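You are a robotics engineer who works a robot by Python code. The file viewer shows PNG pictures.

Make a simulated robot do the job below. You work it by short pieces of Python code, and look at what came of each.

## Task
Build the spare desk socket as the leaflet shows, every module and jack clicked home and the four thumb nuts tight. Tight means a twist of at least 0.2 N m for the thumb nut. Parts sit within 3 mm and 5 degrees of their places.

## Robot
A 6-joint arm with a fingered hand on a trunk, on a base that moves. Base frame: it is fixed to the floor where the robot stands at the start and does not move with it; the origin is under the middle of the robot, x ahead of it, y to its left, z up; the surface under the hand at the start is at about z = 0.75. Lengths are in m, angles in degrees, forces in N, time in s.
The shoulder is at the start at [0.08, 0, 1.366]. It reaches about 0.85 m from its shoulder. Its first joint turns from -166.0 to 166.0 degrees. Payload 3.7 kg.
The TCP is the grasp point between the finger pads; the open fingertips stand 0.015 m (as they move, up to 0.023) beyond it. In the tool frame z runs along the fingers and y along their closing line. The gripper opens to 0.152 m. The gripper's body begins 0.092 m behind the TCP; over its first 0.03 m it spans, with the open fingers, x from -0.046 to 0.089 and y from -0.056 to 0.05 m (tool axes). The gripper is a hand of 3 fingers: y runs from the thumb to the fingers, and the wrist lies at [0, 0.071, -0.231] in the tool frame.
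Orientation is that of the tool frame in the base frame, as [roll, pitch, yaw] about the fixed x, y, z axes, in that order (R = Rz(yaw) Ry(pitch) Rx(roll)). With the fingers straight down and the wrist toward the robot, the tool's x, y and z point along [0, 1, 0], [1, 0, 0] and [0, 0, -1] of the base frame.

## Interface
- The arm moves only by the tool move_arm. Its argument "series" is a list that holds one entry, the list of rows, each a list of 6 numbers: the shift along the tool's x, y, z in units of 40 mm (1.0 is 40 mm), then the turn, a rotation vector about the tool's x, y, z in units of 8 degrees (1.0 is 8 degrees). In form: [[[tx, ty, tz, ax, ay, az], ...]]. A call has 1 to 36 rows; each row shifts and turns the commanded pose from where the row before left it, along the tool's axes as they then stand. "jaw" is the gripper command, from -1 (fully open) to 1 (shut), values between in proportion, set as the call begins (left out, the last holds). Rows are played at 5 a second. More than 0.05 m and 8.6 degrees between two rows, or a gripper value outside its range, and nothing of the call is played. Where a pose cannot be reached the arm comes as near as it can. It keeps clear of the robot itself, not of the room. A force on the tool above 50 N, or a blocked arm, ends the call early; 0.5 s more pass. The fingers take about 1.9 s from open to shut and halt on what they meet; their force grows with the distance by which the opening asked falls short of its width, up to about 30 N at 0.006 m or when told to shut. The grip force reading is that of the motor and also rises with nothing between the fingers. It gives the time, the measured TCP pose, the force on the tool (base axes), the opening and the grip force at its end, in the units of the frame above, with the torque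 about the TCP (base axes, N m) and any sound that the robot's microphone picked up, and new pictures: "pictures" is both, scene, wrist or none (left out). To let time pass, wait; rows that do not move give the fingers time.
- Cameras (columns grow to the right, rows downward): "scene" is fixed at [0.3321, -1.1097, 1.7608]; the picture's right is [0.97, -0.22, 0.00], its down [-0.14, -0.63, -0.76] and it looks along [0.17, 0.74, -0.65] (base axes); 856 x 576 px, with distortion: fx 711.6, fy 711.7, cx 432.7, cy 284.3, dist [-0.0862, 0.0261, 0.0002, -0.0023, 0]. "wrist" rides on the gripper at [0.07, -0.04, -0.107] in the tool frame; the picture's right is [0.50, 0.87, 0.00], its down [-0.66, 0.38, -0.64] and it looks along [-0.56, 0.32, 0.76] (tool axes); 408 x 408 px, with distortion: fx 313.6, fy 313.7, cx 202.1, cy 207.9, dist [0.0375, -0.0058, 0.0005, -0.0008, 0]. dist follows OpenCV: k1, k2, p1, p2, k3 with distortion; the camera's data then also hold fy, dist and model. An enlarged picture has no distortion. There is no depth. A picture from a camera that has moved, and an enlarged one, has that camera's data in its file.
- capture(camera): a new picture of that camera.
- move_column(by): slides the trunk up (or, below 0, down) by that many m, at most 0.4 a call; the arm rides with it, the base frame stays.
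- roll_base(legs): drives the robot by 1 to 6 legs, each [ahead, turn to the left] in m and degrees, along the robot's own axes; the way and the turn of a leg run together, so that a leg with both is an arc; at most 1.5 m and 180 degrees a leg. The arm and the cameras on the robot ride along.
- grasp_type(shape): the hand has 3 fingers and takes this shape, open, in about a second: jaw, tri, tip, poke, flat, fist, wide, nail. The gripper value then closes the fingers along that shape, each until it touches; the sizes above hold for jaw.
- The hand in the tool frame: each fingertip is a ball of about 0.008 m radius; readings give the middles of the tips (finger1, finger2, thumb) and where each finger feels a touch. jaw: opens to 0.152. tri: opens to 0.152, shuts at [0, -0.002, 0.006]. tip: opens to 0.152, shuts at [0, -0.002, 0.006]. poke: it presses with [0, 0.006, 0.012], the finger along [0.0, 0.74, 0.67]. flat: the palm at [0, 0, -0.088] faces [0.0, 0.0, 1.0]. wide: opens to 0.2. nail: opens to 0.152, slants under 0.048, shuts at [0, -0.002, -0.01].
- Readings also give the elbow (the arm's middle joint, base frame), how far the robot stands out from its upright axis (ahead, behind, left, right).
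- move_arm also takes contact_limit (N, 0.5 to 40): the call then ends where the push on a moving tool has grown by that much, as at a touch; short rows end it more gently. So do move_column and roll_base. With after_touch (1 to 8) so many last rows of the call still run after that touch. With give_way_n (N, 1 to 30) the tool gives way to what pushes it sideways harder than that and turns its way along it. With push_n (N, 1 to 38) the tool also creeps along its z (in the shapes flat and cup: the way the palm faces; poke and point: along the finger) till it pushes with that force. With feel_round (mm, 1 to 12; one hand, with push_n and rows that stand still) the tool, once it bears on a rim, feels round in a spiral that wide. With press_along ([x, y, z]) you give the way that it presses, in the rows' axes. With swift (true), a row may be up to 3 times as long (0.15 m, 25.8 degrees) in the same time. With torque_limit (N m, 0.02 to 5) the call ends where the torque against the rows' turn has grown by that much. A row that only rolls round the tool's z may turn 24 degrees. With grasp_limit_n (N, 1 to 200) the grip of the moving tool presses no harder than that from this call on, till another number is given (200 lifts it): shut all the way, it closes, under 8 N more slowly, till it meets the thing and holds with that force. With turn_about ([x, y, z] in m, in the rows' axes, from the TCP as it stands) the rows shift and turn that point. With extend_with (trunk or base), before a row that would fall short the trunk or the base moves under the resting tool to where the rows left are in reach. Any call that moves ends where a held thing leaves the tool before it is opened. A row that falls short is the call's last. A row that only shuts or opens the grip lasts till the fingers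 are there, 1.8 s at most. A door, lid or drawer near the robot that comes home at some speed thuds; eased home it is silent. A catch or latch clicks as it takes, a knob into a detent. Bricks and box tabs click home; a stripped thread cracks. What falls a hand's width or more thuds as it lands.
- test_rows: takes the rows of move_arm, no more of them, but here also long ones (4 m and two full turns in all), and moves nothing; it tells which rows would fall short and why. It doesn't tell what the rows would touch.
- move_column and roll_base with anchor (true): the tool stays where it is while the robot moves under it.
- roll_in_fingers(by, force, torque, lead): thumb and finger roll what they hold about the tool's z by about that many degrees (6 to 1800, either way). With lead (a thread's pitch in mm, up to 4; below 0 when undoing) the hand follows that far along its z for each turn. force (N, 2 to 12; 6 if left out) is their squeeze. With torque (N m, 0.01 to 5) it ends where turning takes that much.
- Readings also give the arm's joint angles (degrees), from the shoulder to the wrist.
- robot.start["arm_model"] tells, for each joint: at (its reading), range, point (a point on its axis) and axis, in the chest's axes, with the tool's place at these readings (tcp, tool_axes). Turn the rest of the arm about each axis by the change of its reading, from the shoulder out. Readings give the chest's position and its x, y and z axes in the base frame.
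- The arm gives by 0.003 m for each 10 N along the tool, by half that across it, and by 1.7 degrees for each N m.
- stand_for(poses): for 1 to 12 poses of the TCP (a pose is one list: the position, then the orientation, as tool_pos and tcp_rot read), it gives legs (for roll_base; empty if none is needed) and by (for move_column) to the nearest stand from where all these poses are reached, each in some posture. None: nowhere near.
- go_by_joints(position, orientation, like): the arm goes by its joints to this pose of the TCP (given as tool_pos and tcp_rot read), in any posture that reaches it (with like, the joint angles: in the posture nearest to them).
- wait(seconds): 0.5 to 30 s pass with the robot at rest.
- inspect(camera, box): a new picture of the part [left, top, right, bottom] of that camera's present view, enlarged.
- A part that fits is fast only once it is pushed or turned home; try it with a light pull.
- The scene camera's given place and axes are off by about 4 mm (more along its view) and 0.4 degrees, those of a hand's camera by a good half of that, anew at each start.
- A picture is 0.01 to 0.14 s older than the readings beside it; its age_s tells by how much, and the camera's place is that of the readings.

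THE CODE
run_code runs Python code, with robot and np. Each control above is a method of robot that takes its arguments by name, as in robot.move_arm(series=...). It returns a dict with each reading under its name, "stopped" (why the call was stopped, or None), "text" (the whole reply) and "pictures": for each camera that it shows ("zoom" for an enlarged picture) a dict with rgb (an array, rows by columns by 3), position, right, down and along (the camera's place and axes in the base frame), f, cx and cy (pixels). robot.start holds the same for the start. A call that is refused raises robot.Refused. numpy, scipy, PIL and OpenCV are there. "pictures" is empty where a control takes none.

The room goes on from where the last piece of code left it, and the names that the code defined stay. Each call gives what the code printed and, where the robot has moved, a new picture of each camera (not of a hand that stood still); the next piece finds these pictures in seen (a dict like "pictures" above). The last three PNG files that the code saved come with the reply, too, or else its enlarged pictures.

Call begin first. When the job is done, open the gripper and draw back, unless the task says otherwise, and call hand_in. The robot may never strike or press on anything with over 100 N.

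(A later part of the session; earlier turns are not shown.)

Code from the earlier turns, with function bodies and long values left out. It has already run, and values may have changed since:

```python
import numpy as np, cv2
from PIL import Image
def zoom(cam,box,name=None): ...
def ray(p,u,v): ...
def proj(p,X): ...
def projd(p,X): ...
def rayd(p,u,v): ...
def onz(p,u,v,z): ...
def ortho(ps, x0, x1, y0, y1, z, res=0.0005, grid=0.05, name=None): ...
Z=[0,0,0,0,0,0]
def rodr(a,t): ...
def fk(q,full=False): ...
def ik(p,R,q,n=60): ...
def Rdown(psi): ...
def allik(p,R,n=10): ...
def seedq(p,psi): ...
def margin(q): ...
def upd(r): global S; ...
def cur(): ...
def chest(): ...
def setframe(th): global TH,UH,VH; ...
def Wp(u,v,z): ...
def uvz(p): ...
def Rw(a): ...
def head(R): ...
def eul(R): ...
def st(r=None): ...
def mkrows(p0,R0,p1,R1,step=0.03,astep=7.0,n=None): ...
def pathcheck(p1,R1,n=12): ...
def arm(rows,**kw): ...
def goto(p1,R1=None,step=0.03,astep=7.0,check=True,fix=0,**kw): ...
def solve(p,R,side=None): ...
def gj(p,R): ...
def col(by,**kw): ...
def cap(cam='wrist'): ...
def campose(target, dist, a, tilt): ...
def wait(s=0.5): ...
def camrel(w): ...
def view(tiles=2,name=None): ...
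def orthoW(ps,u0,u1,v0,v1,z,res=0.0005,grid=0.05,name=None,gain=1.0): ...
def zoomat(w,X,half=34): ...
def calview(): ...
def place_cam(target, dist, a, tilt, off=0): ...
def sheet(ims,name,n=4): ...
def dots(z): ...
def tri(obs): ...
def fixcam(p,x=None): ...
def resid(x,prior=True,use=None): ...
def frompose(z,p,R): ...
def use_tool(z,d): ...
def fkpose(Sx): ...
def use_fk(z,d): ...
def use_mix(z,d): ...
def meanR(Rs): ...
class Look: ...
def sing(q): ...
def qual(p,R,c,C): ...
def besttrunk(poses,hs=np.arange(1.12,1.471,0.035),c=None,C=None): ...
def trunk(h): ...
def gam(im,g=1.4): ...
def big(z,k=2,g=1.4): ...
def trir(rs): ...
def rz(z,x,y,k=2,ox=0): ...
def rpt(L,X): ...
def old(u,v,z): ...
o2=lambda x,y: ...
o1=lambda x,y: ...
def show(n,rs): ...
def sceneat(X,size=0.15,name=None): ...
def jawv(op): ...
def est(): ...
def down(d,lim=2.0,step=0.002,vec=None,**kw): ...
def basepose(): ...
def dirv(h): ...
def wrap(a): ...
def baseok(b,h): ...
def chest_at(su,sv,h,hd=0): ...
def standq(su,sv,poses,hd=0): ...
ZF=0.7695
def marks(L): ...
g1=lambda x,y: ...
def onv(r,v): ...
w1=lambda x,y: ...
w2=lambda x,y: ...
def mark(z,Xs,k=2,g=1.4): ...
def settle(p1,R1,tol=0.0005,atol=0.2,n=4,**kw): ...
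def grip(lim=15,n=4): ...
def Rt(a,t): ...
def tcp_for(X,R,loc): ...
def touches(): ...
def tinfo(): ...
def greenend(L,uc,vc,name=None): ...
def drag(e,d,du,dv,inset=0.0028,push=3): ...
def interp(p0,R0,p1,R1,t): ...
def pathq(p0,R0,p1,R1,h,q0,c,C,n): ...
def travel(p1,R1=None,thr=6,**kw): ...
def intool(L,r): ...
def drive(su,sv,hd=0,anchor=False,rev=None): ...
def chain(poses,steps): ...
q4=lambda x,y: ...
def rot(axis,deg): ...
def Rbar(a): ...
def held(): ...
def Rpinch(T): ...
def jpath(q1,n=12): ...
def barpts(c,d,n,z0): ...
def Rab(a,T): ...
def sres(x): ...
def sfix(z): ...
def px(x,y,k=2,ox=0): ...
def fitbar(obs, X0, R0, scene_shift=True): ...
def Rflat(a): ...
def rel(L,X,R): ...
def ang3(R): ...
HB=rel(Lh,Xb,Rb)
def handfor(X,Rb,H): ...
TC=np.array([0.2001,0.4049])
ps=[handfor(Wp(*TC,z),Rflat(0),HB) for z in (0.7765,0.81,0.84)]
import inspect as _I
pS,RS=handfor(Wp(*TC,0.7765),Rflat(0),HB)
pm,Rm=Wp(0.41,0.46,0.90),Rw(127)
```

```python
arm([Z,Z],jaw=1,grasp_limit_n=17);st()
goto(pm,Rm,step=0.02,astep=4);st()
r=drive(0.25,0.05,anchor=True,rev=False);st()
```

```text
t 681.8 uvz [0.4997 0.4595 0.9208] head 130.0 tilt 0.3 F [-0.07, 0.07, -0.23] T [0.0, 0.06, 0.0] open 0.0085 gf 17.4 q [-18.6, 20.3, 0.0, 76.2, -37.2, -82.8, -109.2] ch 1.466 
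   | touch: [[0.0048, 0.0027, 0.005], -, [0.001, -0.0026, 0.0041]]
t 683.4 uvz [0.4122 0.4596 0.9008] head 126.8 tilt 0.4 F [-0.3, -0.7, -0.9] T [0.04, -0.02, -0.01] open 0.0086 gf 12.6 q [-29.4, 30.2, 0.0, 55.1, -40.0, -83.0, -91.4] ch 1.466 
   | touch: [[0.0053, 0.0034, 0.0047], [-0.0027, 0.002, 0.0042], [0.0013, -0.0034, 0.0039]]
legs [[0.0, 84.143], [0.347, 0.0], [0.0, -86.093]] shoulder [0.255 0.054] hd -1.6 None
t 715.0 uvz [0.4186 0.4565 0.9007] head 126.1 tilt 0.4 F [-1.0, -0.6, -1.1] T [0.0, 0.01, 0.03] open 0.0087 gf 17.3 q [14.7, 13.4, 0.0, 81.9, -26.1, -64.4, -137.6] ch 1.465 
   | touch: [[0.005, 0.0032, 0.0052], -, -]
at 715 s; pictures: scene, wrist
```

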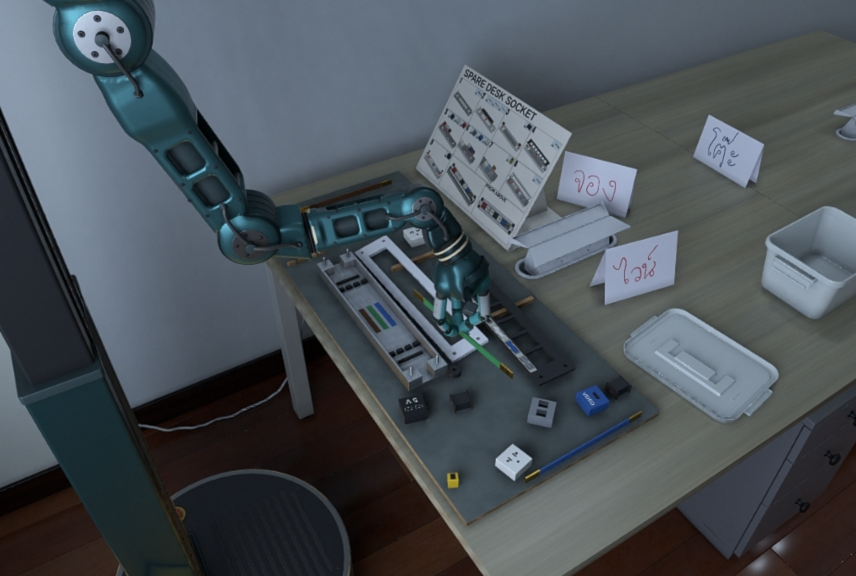

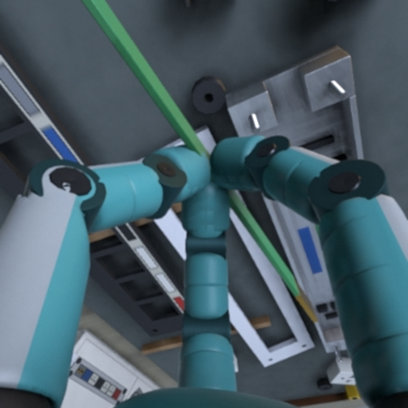

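```python
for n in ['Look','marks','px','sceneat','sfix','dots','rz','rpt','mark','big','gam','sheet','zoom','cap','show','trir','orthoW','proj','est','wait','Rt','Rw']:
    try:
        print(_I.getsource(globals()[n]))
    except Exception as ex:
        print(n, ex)
travel(pS+[0,0,0.10],RS,step=0.025,astep=4);st()
goto(pS+[0,0,0.055],RS,step=0.015);st()
```

```text
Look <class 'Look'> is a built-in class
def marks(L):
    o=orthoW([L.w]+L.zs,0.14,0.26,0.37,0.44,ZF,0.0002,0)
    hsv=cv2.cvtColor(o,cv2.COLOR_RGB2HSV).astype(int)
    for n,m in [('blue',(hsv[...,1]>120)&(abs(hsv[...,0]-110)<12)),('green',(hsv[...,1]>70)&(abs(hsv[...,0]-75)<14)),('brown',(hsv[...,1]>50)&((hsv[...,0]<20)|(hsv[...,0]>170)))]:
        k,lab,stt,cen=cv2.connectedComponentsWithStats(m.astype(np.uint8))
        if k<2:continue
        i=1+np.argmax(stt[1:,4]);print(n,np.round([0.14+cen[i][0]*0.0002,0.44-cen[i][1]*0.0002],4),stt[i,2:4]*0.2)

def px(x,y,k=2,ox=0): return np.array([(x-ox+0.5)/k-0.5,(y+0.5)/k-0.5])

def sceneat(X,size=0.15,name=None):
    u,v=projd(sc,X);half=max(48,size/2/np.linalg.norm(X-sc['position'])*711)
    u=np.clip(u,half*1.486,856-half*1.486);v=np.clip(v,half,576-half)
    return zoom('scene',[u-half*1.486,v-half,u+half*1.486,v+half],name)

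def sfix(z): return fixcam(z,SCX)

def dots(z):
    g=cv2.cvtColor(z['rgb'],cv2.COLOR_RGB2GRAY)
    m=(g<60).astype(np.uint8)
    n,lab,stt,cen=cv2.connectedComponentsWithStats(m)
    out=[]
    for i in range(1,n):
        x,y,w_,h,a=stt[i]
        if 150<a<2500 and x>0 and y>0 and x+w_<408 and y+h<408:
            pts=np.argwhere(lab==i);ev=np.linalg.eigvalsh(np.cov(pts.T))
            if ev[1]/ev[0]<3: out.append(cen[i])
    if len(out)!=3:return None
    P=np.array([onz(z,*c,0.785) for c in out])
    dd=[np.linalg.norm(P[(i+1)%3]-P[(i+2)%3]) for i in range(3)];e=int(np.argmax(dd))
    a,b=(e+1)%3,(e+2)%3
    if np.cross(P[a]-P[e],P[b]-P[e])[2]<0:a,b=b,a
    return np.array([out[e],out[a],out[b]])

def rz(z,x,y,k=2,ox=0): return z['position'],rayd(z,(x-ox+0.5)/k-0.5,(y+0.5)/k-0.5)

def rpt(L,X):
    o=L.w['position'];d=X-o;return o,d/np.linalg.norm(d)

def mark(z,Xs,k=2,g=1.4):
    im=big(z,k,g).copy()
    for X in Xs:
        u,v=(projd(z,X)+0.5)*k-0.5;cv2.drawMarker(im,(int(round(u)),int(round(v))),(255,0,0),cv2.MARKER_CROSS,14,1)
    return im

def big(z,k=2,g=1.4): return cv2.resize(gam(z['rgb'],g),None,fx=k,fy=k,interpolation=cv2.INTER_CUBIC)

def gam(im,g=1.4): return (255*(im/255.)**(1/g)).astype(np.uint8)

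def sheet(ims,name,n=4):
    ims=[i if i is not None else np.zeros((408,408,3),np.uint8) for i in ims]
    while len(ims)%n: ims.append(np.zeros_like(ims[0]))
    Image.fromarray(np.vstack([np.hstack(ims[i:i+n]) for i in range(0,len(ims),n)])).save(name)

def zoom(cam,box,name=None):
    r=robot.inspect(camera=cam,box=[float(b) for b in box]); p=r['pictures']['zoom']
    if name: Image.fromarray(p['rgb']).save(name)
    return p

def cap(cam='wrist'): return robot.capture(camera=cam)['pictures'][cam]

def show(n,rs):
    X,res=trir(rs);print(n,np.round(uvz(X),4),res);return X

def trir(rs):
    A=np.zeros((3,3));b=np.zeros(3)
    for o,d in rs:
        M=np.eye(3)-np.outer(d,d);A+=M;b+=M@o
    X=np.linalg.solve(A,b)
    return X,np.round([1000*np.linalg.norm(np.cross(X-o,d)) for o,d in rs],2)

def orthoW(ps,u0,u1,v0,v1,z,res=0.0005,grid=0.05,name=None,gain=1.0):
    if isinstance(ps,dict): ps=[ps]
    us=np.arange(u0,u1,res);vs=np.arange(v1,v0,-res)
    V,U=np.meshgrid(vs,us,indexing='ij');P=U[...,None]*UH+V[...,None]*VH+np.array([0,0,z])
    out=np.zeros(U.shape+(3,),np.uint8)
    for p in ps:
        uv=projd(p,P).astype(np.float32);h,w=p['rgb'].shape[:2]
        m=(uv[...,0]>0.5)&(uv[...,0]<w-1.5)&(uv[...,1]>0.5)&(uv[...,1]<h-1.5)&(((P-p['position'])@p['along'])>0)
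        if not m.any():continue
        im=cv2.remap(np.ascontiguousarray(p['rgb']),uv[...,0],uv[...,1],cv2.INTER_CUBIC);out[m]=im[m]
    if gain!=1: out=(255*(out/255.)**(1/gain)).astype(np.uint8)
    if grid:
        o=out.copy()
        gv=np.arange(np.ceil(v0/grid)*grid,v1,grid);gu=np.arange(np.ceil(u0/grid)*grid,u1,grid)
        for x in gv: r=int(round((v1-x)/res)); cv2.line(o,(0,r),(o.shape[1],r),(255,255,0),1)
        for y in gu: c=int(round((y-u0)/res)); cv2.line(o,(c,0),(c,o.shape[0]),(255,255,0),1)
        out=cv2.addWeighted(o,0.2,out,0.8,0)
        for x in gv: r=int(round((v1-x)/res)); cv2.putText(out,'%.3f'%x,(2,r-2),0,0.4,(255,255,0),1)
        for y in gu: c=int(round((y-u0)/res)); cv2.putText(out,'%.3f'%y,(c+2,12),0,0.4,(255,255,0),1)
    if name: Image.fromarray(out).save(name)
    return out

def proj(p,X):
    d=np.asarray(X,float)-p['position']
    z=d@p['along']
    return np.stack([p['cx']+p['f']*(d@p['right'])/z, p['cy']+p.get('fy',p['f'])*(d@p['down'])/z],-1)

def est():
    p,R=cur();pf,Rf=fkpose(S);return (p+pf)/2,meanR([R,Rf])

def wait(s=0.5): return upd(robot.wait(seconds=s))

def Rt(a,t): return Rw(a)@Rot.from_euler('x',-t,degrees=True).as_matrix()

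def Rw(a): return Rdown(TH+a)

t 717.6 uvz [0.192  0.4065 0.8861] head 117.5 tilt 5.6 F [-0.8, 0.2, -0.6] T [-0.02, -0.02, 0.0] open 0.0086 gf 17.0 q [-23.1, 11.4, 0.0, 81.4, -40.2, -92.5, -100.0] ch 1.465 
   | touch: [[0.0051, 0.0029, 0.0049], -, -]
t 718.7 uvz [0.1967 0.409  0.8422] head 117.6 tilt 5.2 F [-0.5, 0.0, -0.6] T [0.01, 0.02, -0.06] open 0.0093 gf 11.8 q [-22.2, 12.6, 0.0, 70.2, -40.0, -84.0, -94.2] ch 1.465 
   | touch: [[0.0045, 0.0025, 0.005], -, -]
at 719 s; pictures: scene, wrist
```

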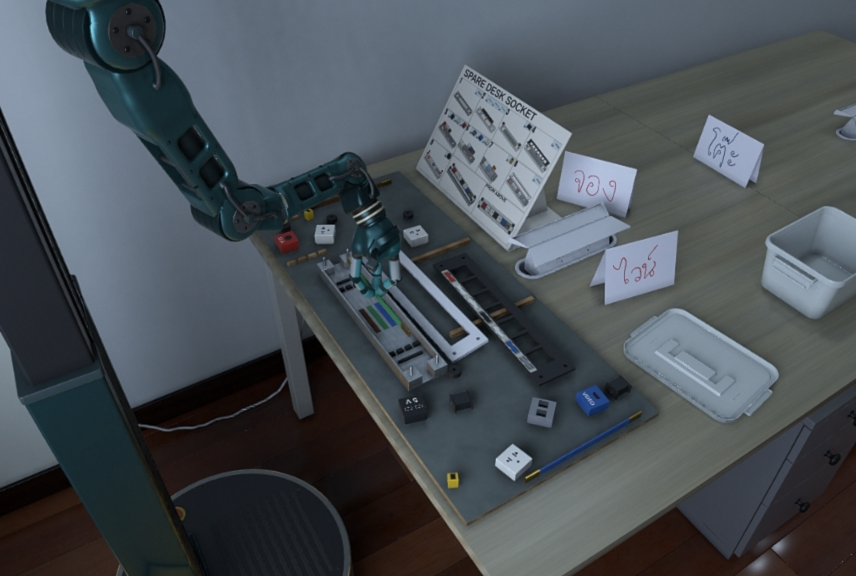

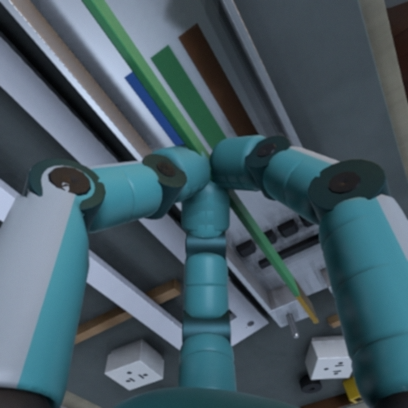

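```python
L=Look();marks(L)
def barpose(L,H): return L.p+L.R@H[0],L.R@H[1]
def boxedges(X,R,hx,hy,hz):
    E=[]
    for s1 in(-1,1):
        for s2 in(-1,1):
            E+=[([-hx,s1*hy,s2*hz],[hx,s1*hy,s2*hz]),([s1*hx,-hy,s2*hz],[s1*hx,hy,s2*hz]),([s1*hx,s2*hy,-hz],[s1*hx,s2*hy,hz])]
    return [(X+R@np.array(a_),X+R@np.array(b_)) for a_,b_ in E]
def drawE(z,E,k=2,g=1.5,colr=(255,0,0),im=None):
    if im is None: im=big(z,k,g).copy()
    for a_,b_ in E:
        P=np.array([a_+(b_-a_)*t for t in np.linspace(0,1,30)]);P=P[((P-z['position'])@z['along'])>0.02]
        if len(P)<2: continue
        uv=(projd(z,P)+0.5)*k-0.5
        uv=uv[np.all(abs(uv)<4000,axis=1)]
        if len(uv)>1: cv2.polylines(im,[np.round(uv*16).astype(np.int32)],False,colr,1,cv2.LINE_AA,4)
    return im
Xb,Rb=barpose(L,HB);print(uvz(Xb),ang3(Rb))
E=boxedges(Xb,Rb,0.13,0.0015,0.007)
z1=L.at(Xb+Rb@[-0.11,0,0],0.07);z2=L.at(Xb+Rb@[0.03,0,0],0.06)
sheet([drawE(z1,E),drawE(z2,E)],'a.png',2)
zs=sfix(sceneat(Xb+Rb@[0.1,0,0],0.12));zs2=sfix(sceneat(Xb+Rb@[-0.1,0,0],0.12))
sheet([drawE(zs,E,1),drawE(zs2,E,1)],'b.png',1)
```

```text
blue [0.2153 0.4264] [50.2  6.6]
green [0.2091 0.4057] [63.6 12. ]
brown [0.2069 0.3877] [68.6 10.8]
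[0.2021293  0.40597668 0.83137211] [0.14 0.33 0.12]
at 719 s; pictures: scene, wrist, a.png, b.png
```

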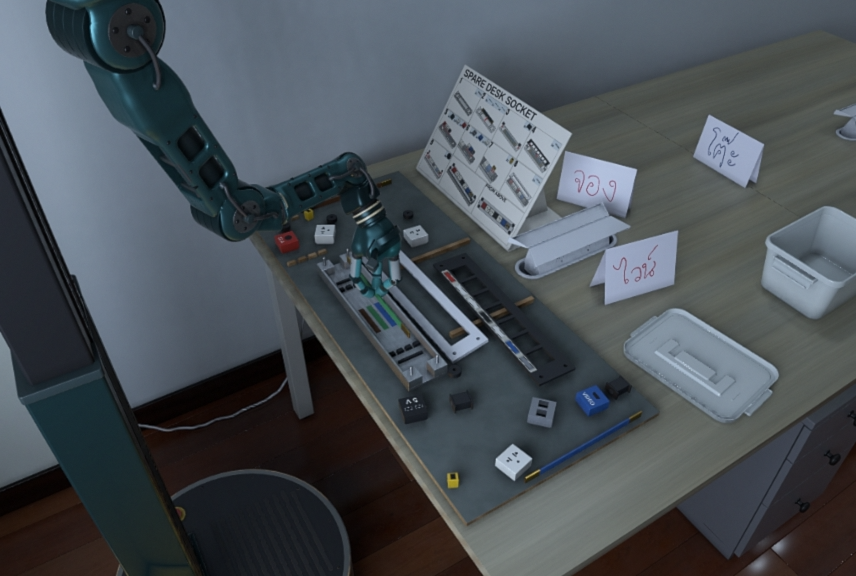

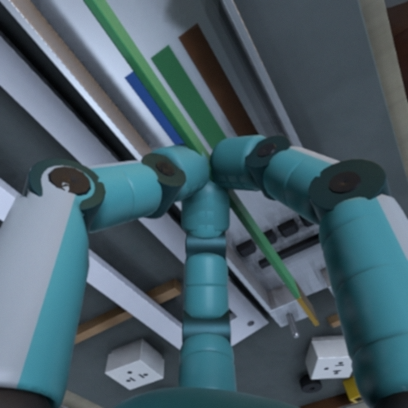

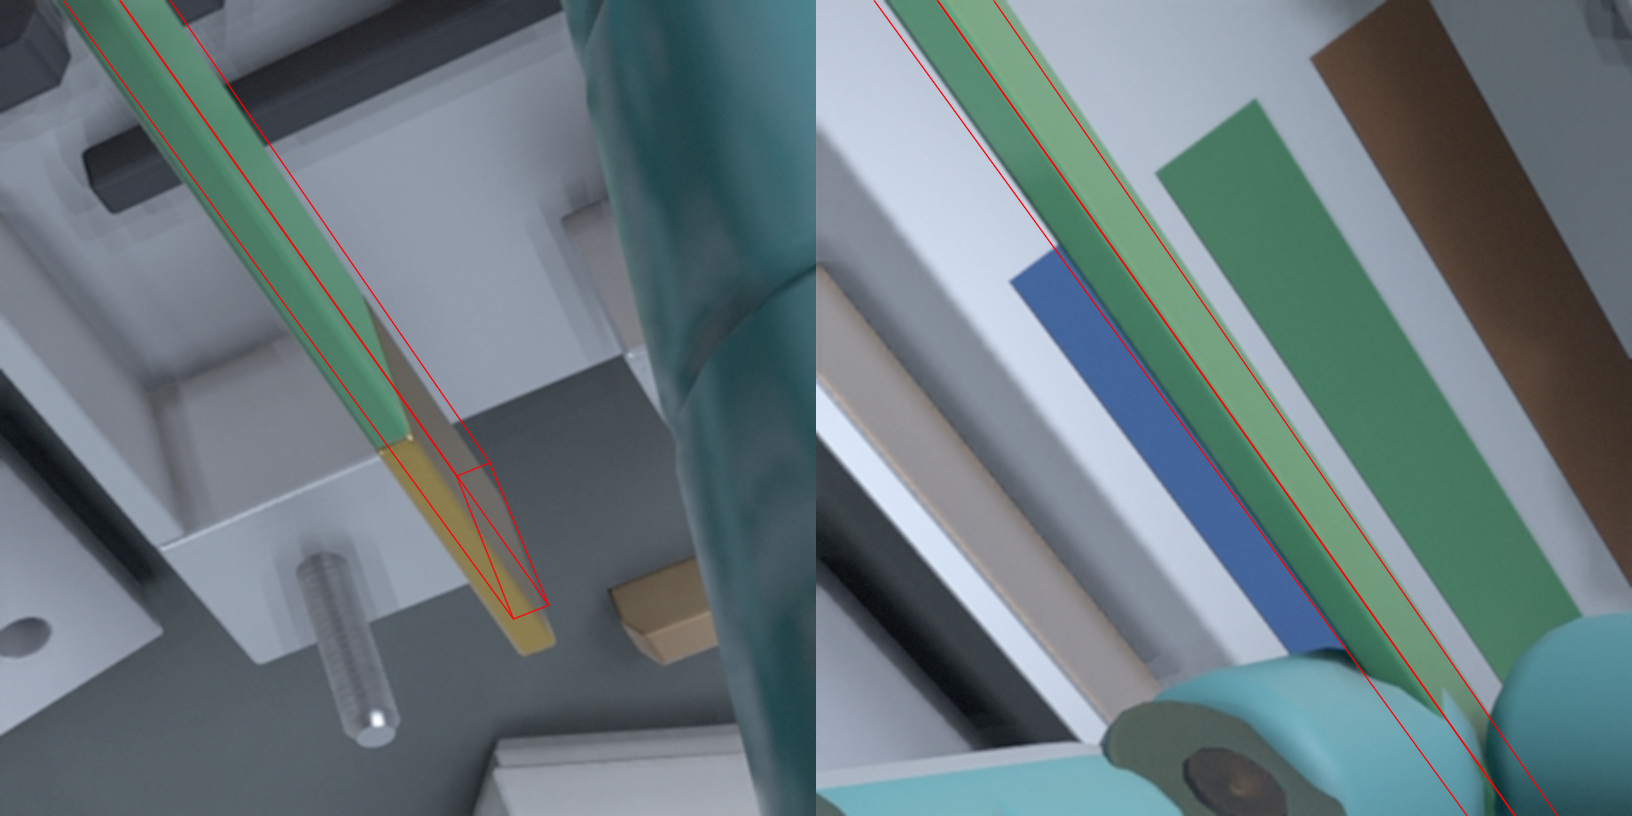

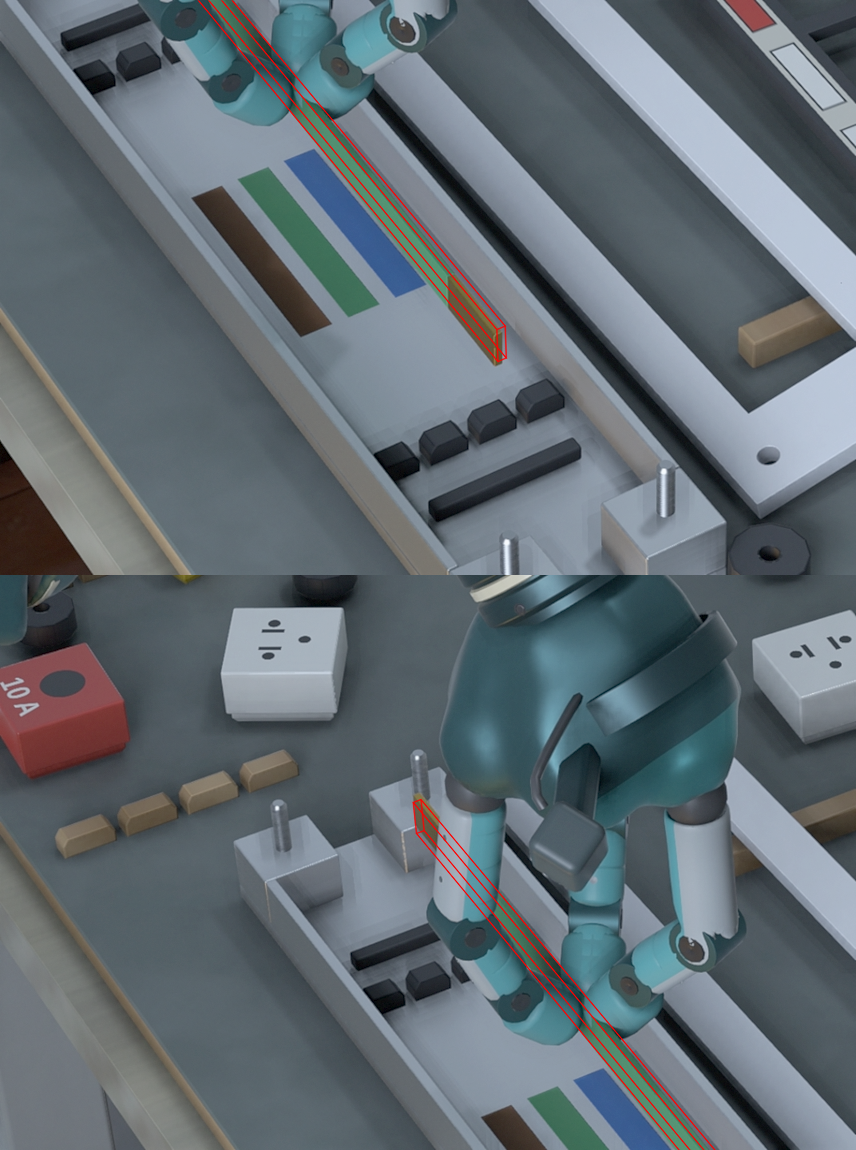

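```python
def crop(z,c,h=50,k=8,g=1.5):
    x0=int(round(c[0]))-h;y0=int(round(c[1]))-h
    im=np.pad(z['rgb'],((200,200),(200,200),(0,0)))[y0+200:y0+200+2*h,x0+200:x0+200+2*h]
    return cv2.resize(gam(im,g),None,fx=k,fy=k,interpolation=cv2.INTER_CUBIC),(x0,y0,k)
def cp(meta,x,y,ox=0,oy=0): return np.array([meta[0]+(x-ox+0.5)/meta[2]-0.5,meta[1]+(y-oy+0.5)/meta[2]-0.5])
i1,m1=crop(zs,(475,320),60,6);i2,m2=crop(zs2,(425,240),60,6)
sheet([i1,i2],'a.png',2)
```

```text
at 719 s; pictures: a.png
```

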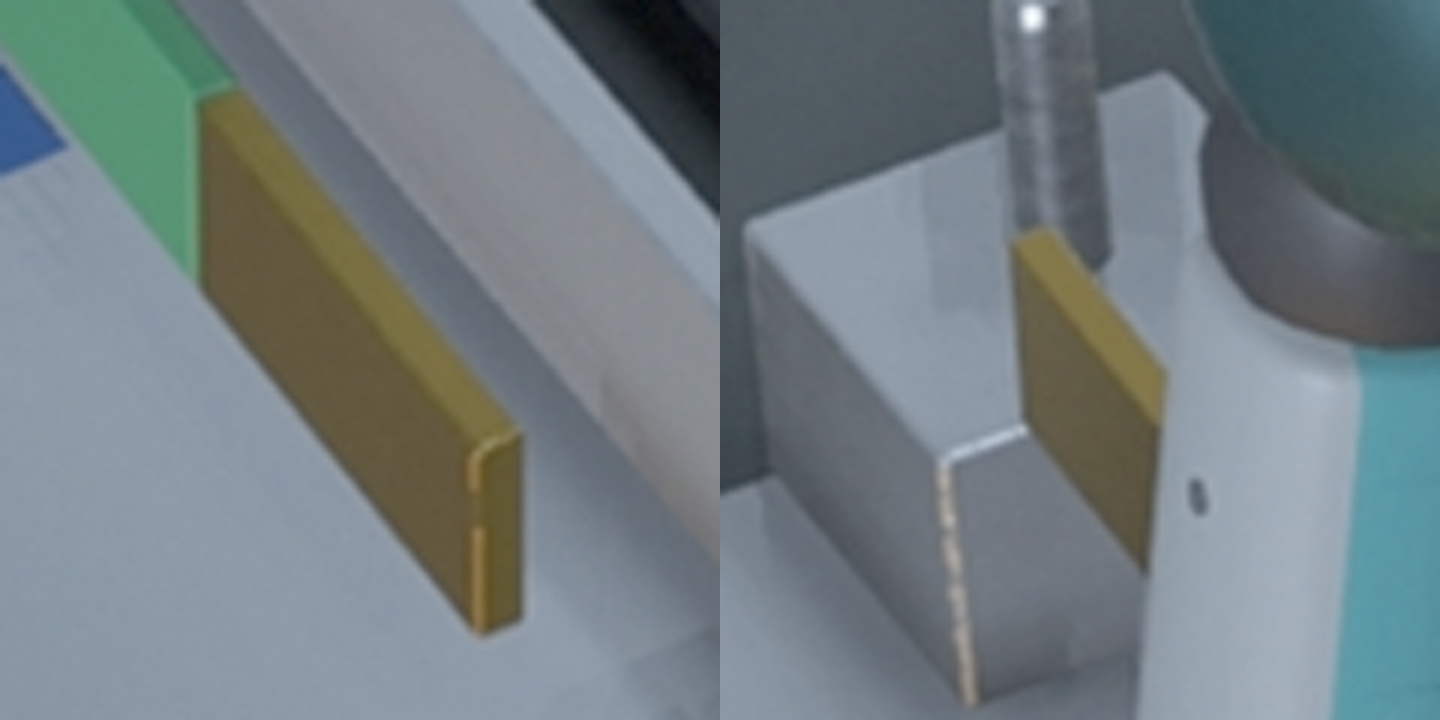

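```python
obs=[(zs,[0.13,-0.0015,0.007],cp(m1,476,451),1),(zs,[0.13,0.0015,0.007],cp(m1,523,431),1),(zs,[0.13,-0.0015,-0.007],cp(m1,479,638),1),(zs,[0.13,0.0015,-0.007],cp(m1,525,619),1),
(zs2,[-0.13,-0.0015,0.007],cp(m2,1010,240,720),1),(zs2,[-0.13,0.0015,0.007],cp(m2,1050,224,720),1),(zs2,[-0.13,-0.0015,-0.007],cp(m2,1024,422,720),1),
(z1,[-0.13,0.0015,0.007],px(523,657),0),(z1,[-0.13,-0.0015,0.007],px(557,643),0),
(z1,[-0.1,0.0016,0.0071],px(379,452),0),(z1,[-0.1,-0.0016,0.0071],px(411,437),0),(z1,[-0.1,-0.0016,-0.0071],px(364,295),0)]
X2,R2=fitbar(obs,Xb,Rb);print(uvz(X2),ang3(R2))
def uvE(u0,u1,v0,v1,z0,z1): return boxedges(Wp((u0+u1)/2,(v0+v1)/2,(z0+z1)/2),Rflat(0),(u1-u0)/2,(v1-v0)/2,(z1-z0)/2)
TE=[(Wp(u,v,0.789),Wp(u,v,0.81)) for u in(0.0137,0.3852) for v in(0.3768,0.4329)]
for u0,u1 in[(0,0.028),(0.371,0.399)]:
    for v0,v1 in[(0.363,0.3918),(0.4177,0.447)]: TE+=uvE(u0,u1,v0,v1,0.7888,0.789)
TE+=uvE(0.063,0.069,0.379,0.431,ZF,0.7745)+uvE(0.331,0.337,0.379,0.431,ZF,0.7745)
TE+=[(Wp(u-0.006,v,0.7775),Wp(u+0.006,v,0.7775)) for u in(0.09,0.31) for v in(0.3869,0.4049,0.4229)]
E=boxedges(X2,R2,0.13,0.0015,0.007)
sheet([drawE(z1,E+TE),drawE(z2,E+TE)],'a.png',2)
sheet([drawE(zs,E+TE,1),drawE(zs2,E+TE,1)],'b.png',1)
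```

```text
res [-0.1  0.1  0.3 -0.  -0.3  0.3  0.2  0.  -0.5 -0.2  0.5 -0.3 -0.3  0.1
 -0.5 -0.5  0.1 -0.2 -1.2  0.9  2.1  0.4 -0.5 -0.6  0.2 -0.1 -0.3]
[0.20002489 0.40620233 0.83051808] [-0.38  1.64 -0.07]
at 719 s; pictures: a.png, b.png
```

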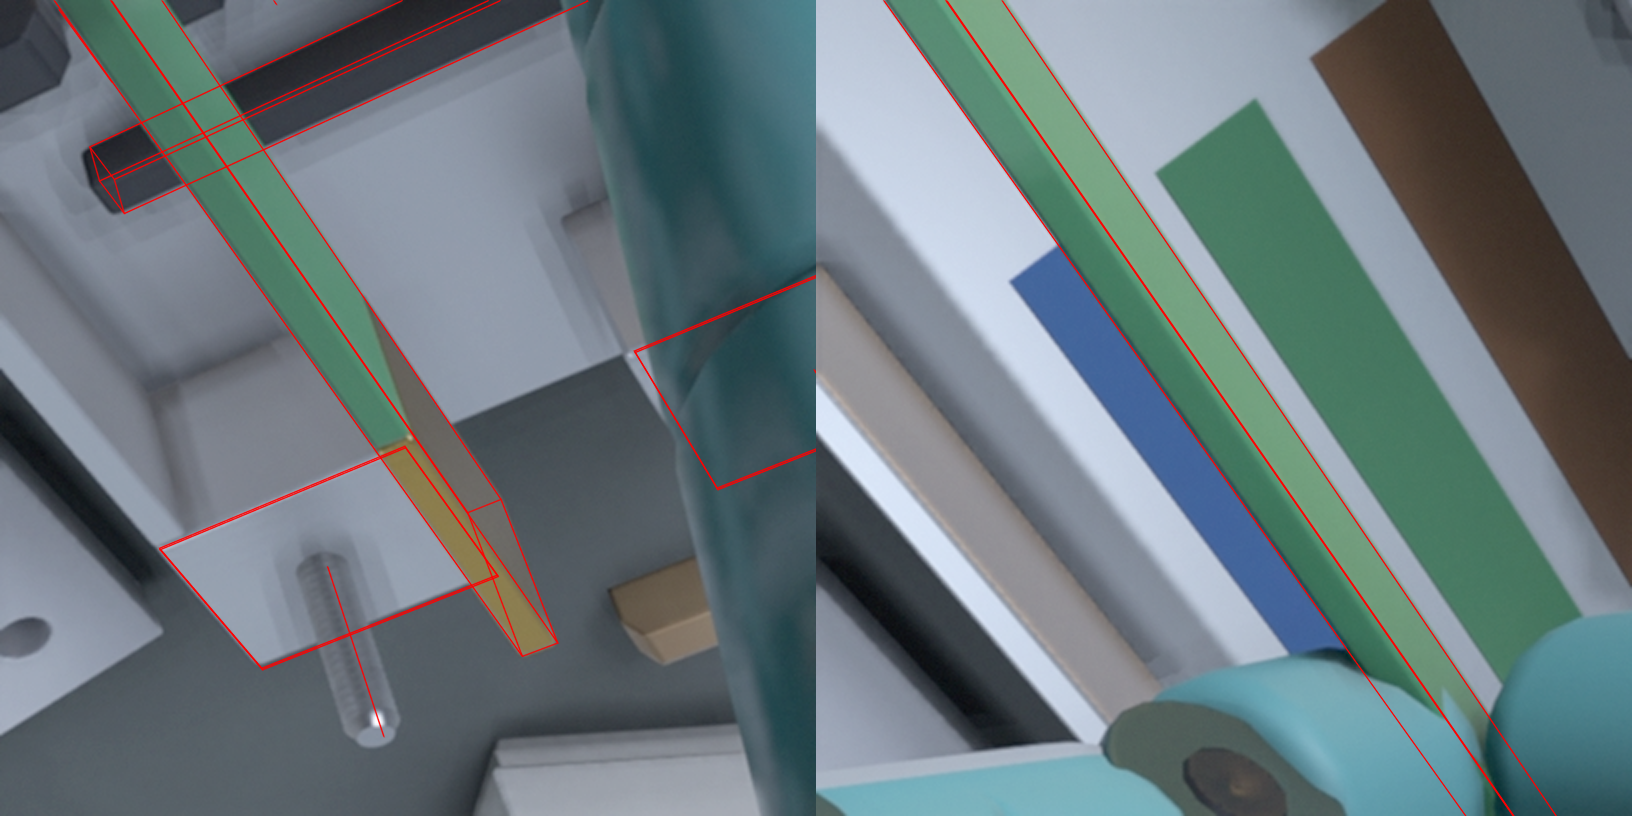

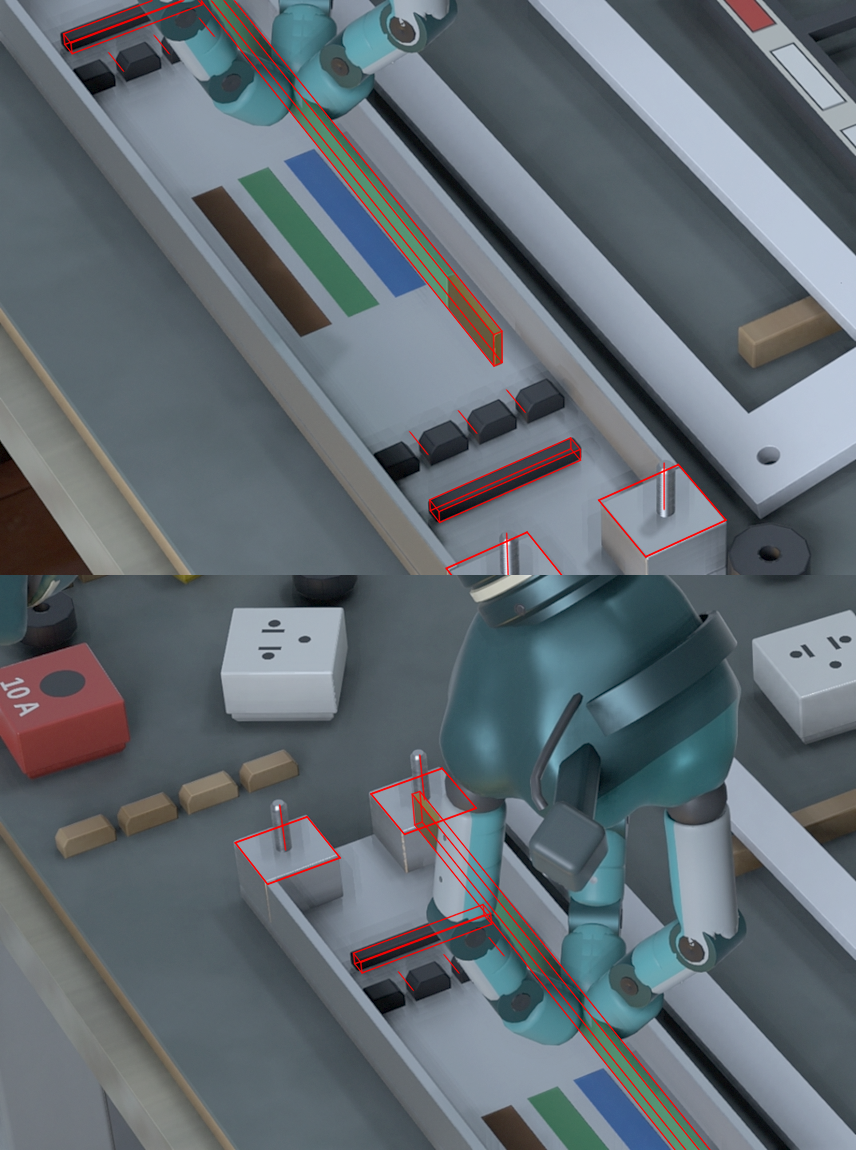

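```python
HB=rel(L,X2,R2)
XS=Wp(0.1999,0.4053,0.7765)
pS,RS=handfor(XS,Rflat(0),HB)
goto(pS+[0,0,0.02],RS,step=0.01,astep=2)
L=settle(pS+[0,0,0.0115],RS,n=3,contact_limit=3);st()
Xb,Rb=barpose(L,HB);print(uvz(Xb),ang3(Rb))
E=boxedges(Xb,Rb,0.13,0.0015,0.007)
z1=L.at(Xb+Rb@[-0.11,0,0],0.07);z2=L.at(Xb+Rb@[0.03,0,0],0.06)
sheet([drawE(z1,E+TE),drawE(z2,E+TE)],'a.png',2)
zs=sfix(sceneat(Xb+Rb@[0.1,0,0],0.12));
i1,m1=crop(zs,proj(zs,Xb+Rb@[0.12,0,0]),100,4);Image.fromarray(i1).save('b.png')
```

```text
settle 2 err uvz mm [1.  0.3 0.5] rot [0.24 0.25 0.08]
t 723.5 uvz [0.196  0.4069 0.7994] head 117.6 tilt 6.1 F [0.49, -0.3, -0.73] T [0.01, 0.03, 0.01] open 0.0088 gf 11.7 q [-23.6, 16.6, 0.0, 53.8, -43.1, -76.3, -84.8] ch 1.465 
   | touch: [[0.0055, 0.0025, 0.0054], -, -]
[0.19898244 0.40495167 0.78757398] [-0.24 -0.25 -0.08]
at 724 s; pictures: scene, wrist, a.png, b.png
```

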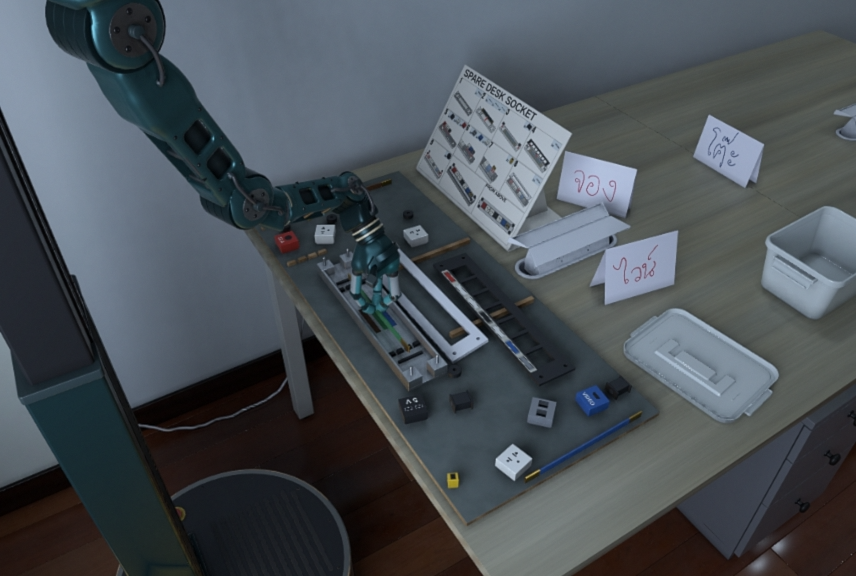

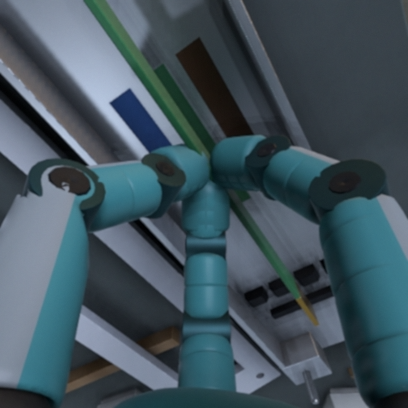

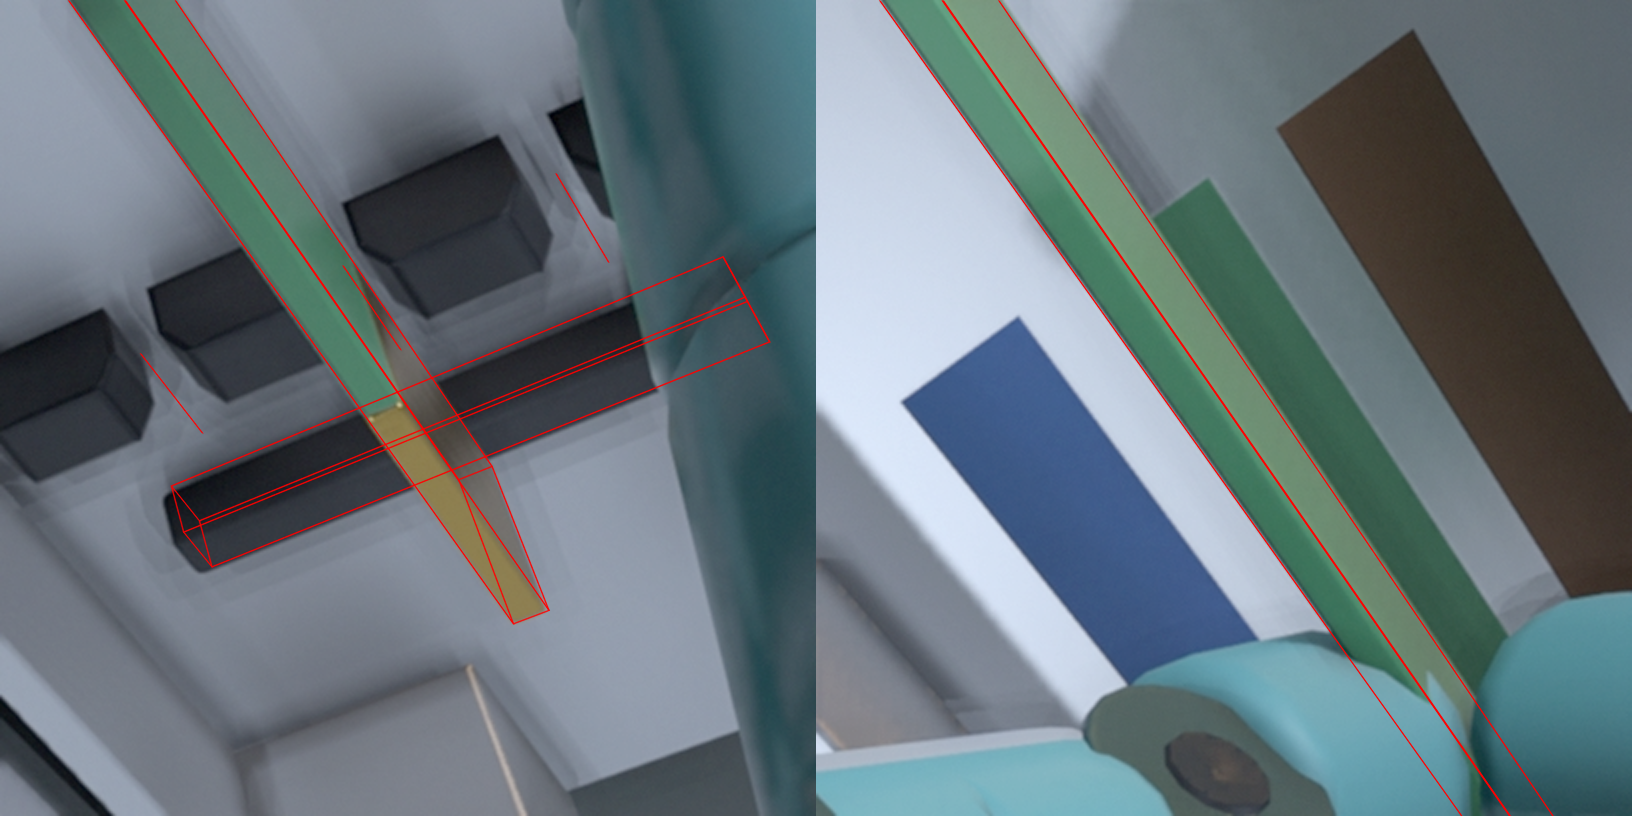

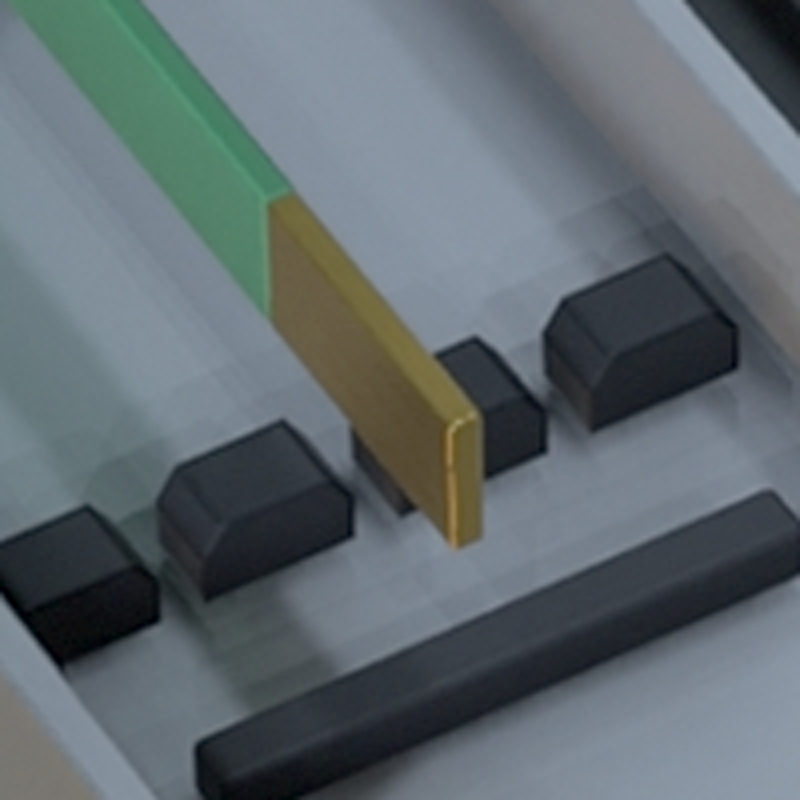

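```python
p0,R0=L.p,L.R
rows=chain([(p0,R0),(pS+[0,0,0.007],RS),(pS+[0,0,-0.001],RS)],[3,5]) if False else mkrows(p0,R0,pS+[0,0,0.007],RS,n=3)+mkrows(pS+[0,0,0.007],RS,pS+[0,0,-0.001],RS,n=5)
arm(rows,contact_limit=2.5);st()
L=Look();st()
Xb,Rb=barpose(L,HB);print(uvz(Xb),ang3(Rb))
E=boxedges(Xb,Rb,0.13,0.0015,0.007)
z1=L.at(Xb+Rb@[-0.11,0,0],0.07);z2=L.at(Xb+Rb@[0.03,0,0],0.06)
sheet([drawE(z1,E),drawE(z2,E)],'a.png',2)
zs=sfix(sceneat(Xb+Rb@[0.1,0,0],0.12));
i1,m1=crop(zs,proj(zs,Xb+Rb@[0.12,0,0]),100,4);Image.fromarray(i1).save('b.png')
```

```text
t 725.4 uvz [0.1969 0.4083 0.7868] head 117.5 tilt 5.8 F [0.5, -0.5, -0.5] T [-0.02, 0.03, 0.0] open 0.0088 gf 12.4 q [-23.2, 17.9, 0.0, 48.8, -43.7, -73.1, -82.2] ch 1.465 
   | touch: [[0.0058, 0.0035, 0.0043], -, -]
t 725.9 uvz [0.1967 0.4082 0.7869] head 117.6 tilt 5.8 F [0.53, 0.58, -0.44] T [0.0, -0.03, -0.04] open 0.0088 gf 11.6 q [-23.3, 17.9, 0.0, 48.9, -43.7, -73.2, -82.2] ch 1.465 
   | touch: [[0.0057, 0.0031, 0.0051], -, -]
[0.19969403 0.40625937 0.77545616] [ 0.    0.08 -0.07]
at 726 s; pictures: scene, wrist, a.png, b.png
```

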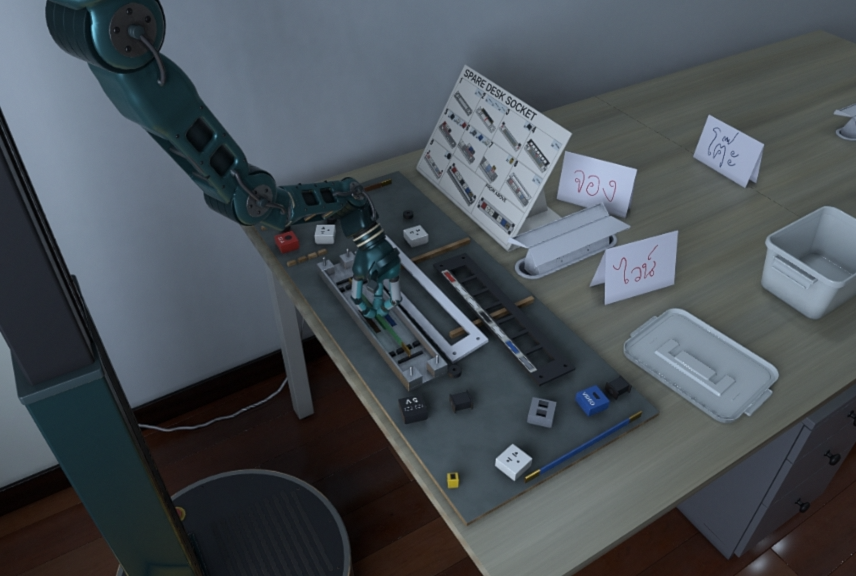

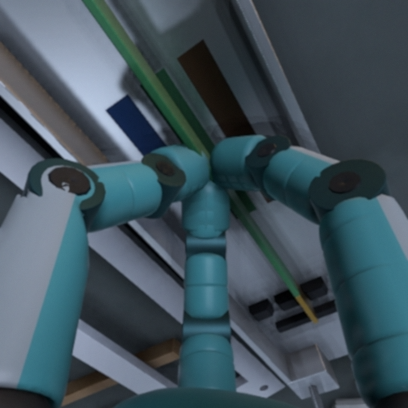

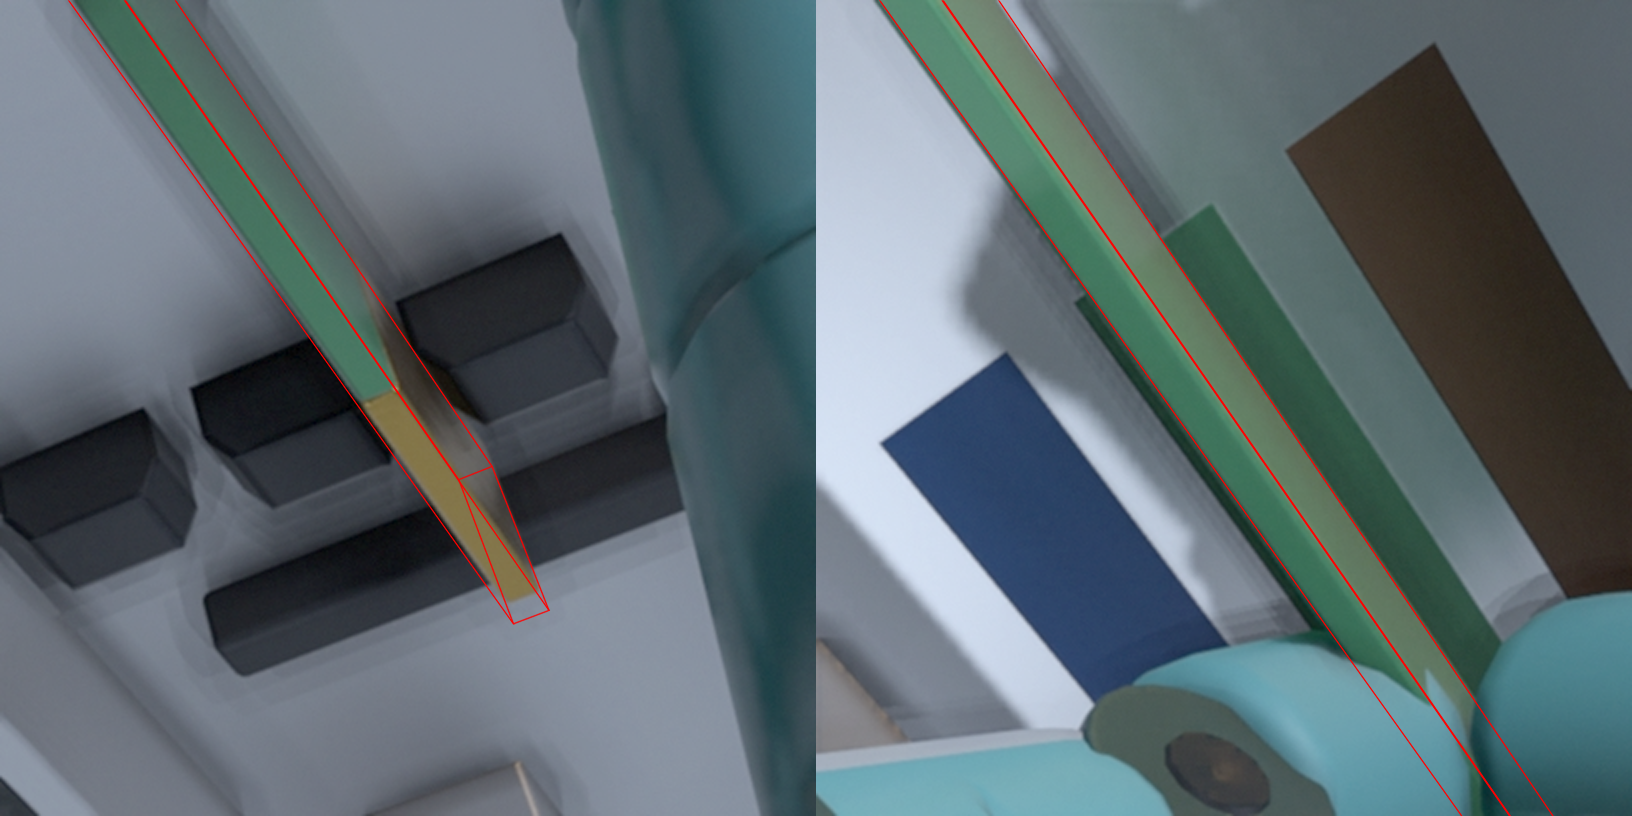

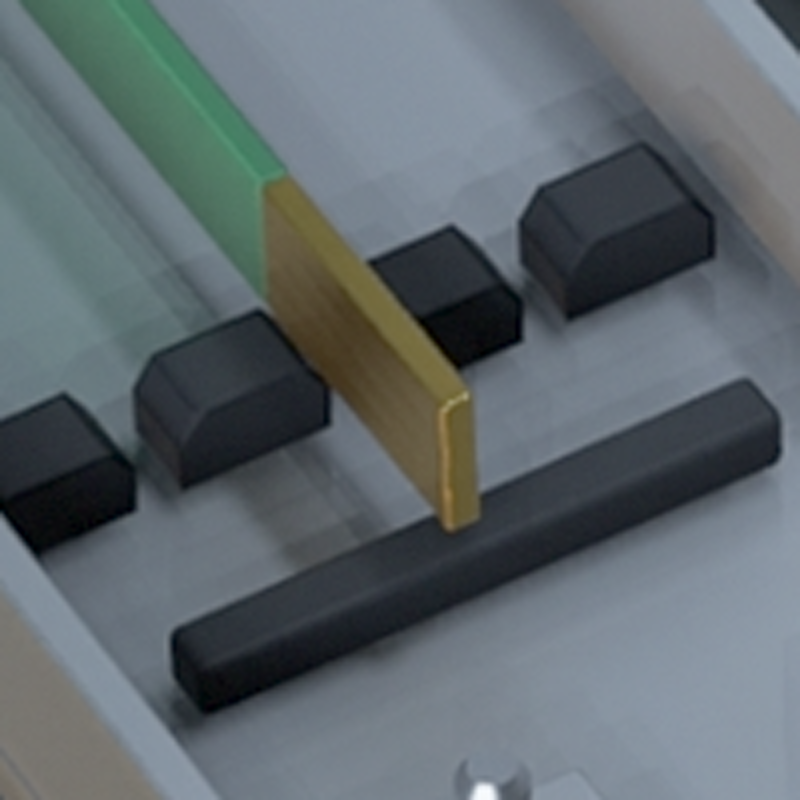

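```python
p0,R0=L.p,L.R
arm(mkrows(p0,R0,p0-UH*0.003-VH*0.0006,R0,n=4)+[Z],contact_limit=2.5);st()
L=Look();st();print(uvz(L.p-p0))
z1=L.at(Wp(0.085,0.405,0.777),0.07)
zs=sfix(sceneat(Xb+Rb@[0.1,0,0],0.12));
i1,m1=crop(zs,proj(zs,Xb+Rb@[0.12,0,0]),102,4);sheet([big(z1),i1],'b.png',2)
```

```text
t 727.1 uvz [0.1949 0.4084 0.7876] head 117.6 tilt 5.8 F [-0.2, -0.6, 0.1] T [-0.02, -0.01, 0.0] open 0.0088 gf 11.3 q [-23.5, 18.1, 0.0, 48.5, -43.7, -73.2, -81.9] ch 1.465 
   | touch: [[0.0047, 0.0029, 0.0057], -, -]
t 727.6 uvz [0.1949 0.4084 0.7876] head 117.5 tilt 5.8 F [0.87, 0.01, -0.23] T [0.0, -0.03, 0.0] open 0.0088 gf 11.8 q [-23.5, 18.1, 0.0, 48.5, -43.7, -73.2, -81.9] ch 1.465 
   | touch: [[0.005, 0.0034, 0.0049], -, -]
[-0.00163443 -0.00017585 -0.00030699]
at 728 s; pictures: scene, wrist, b.png
```

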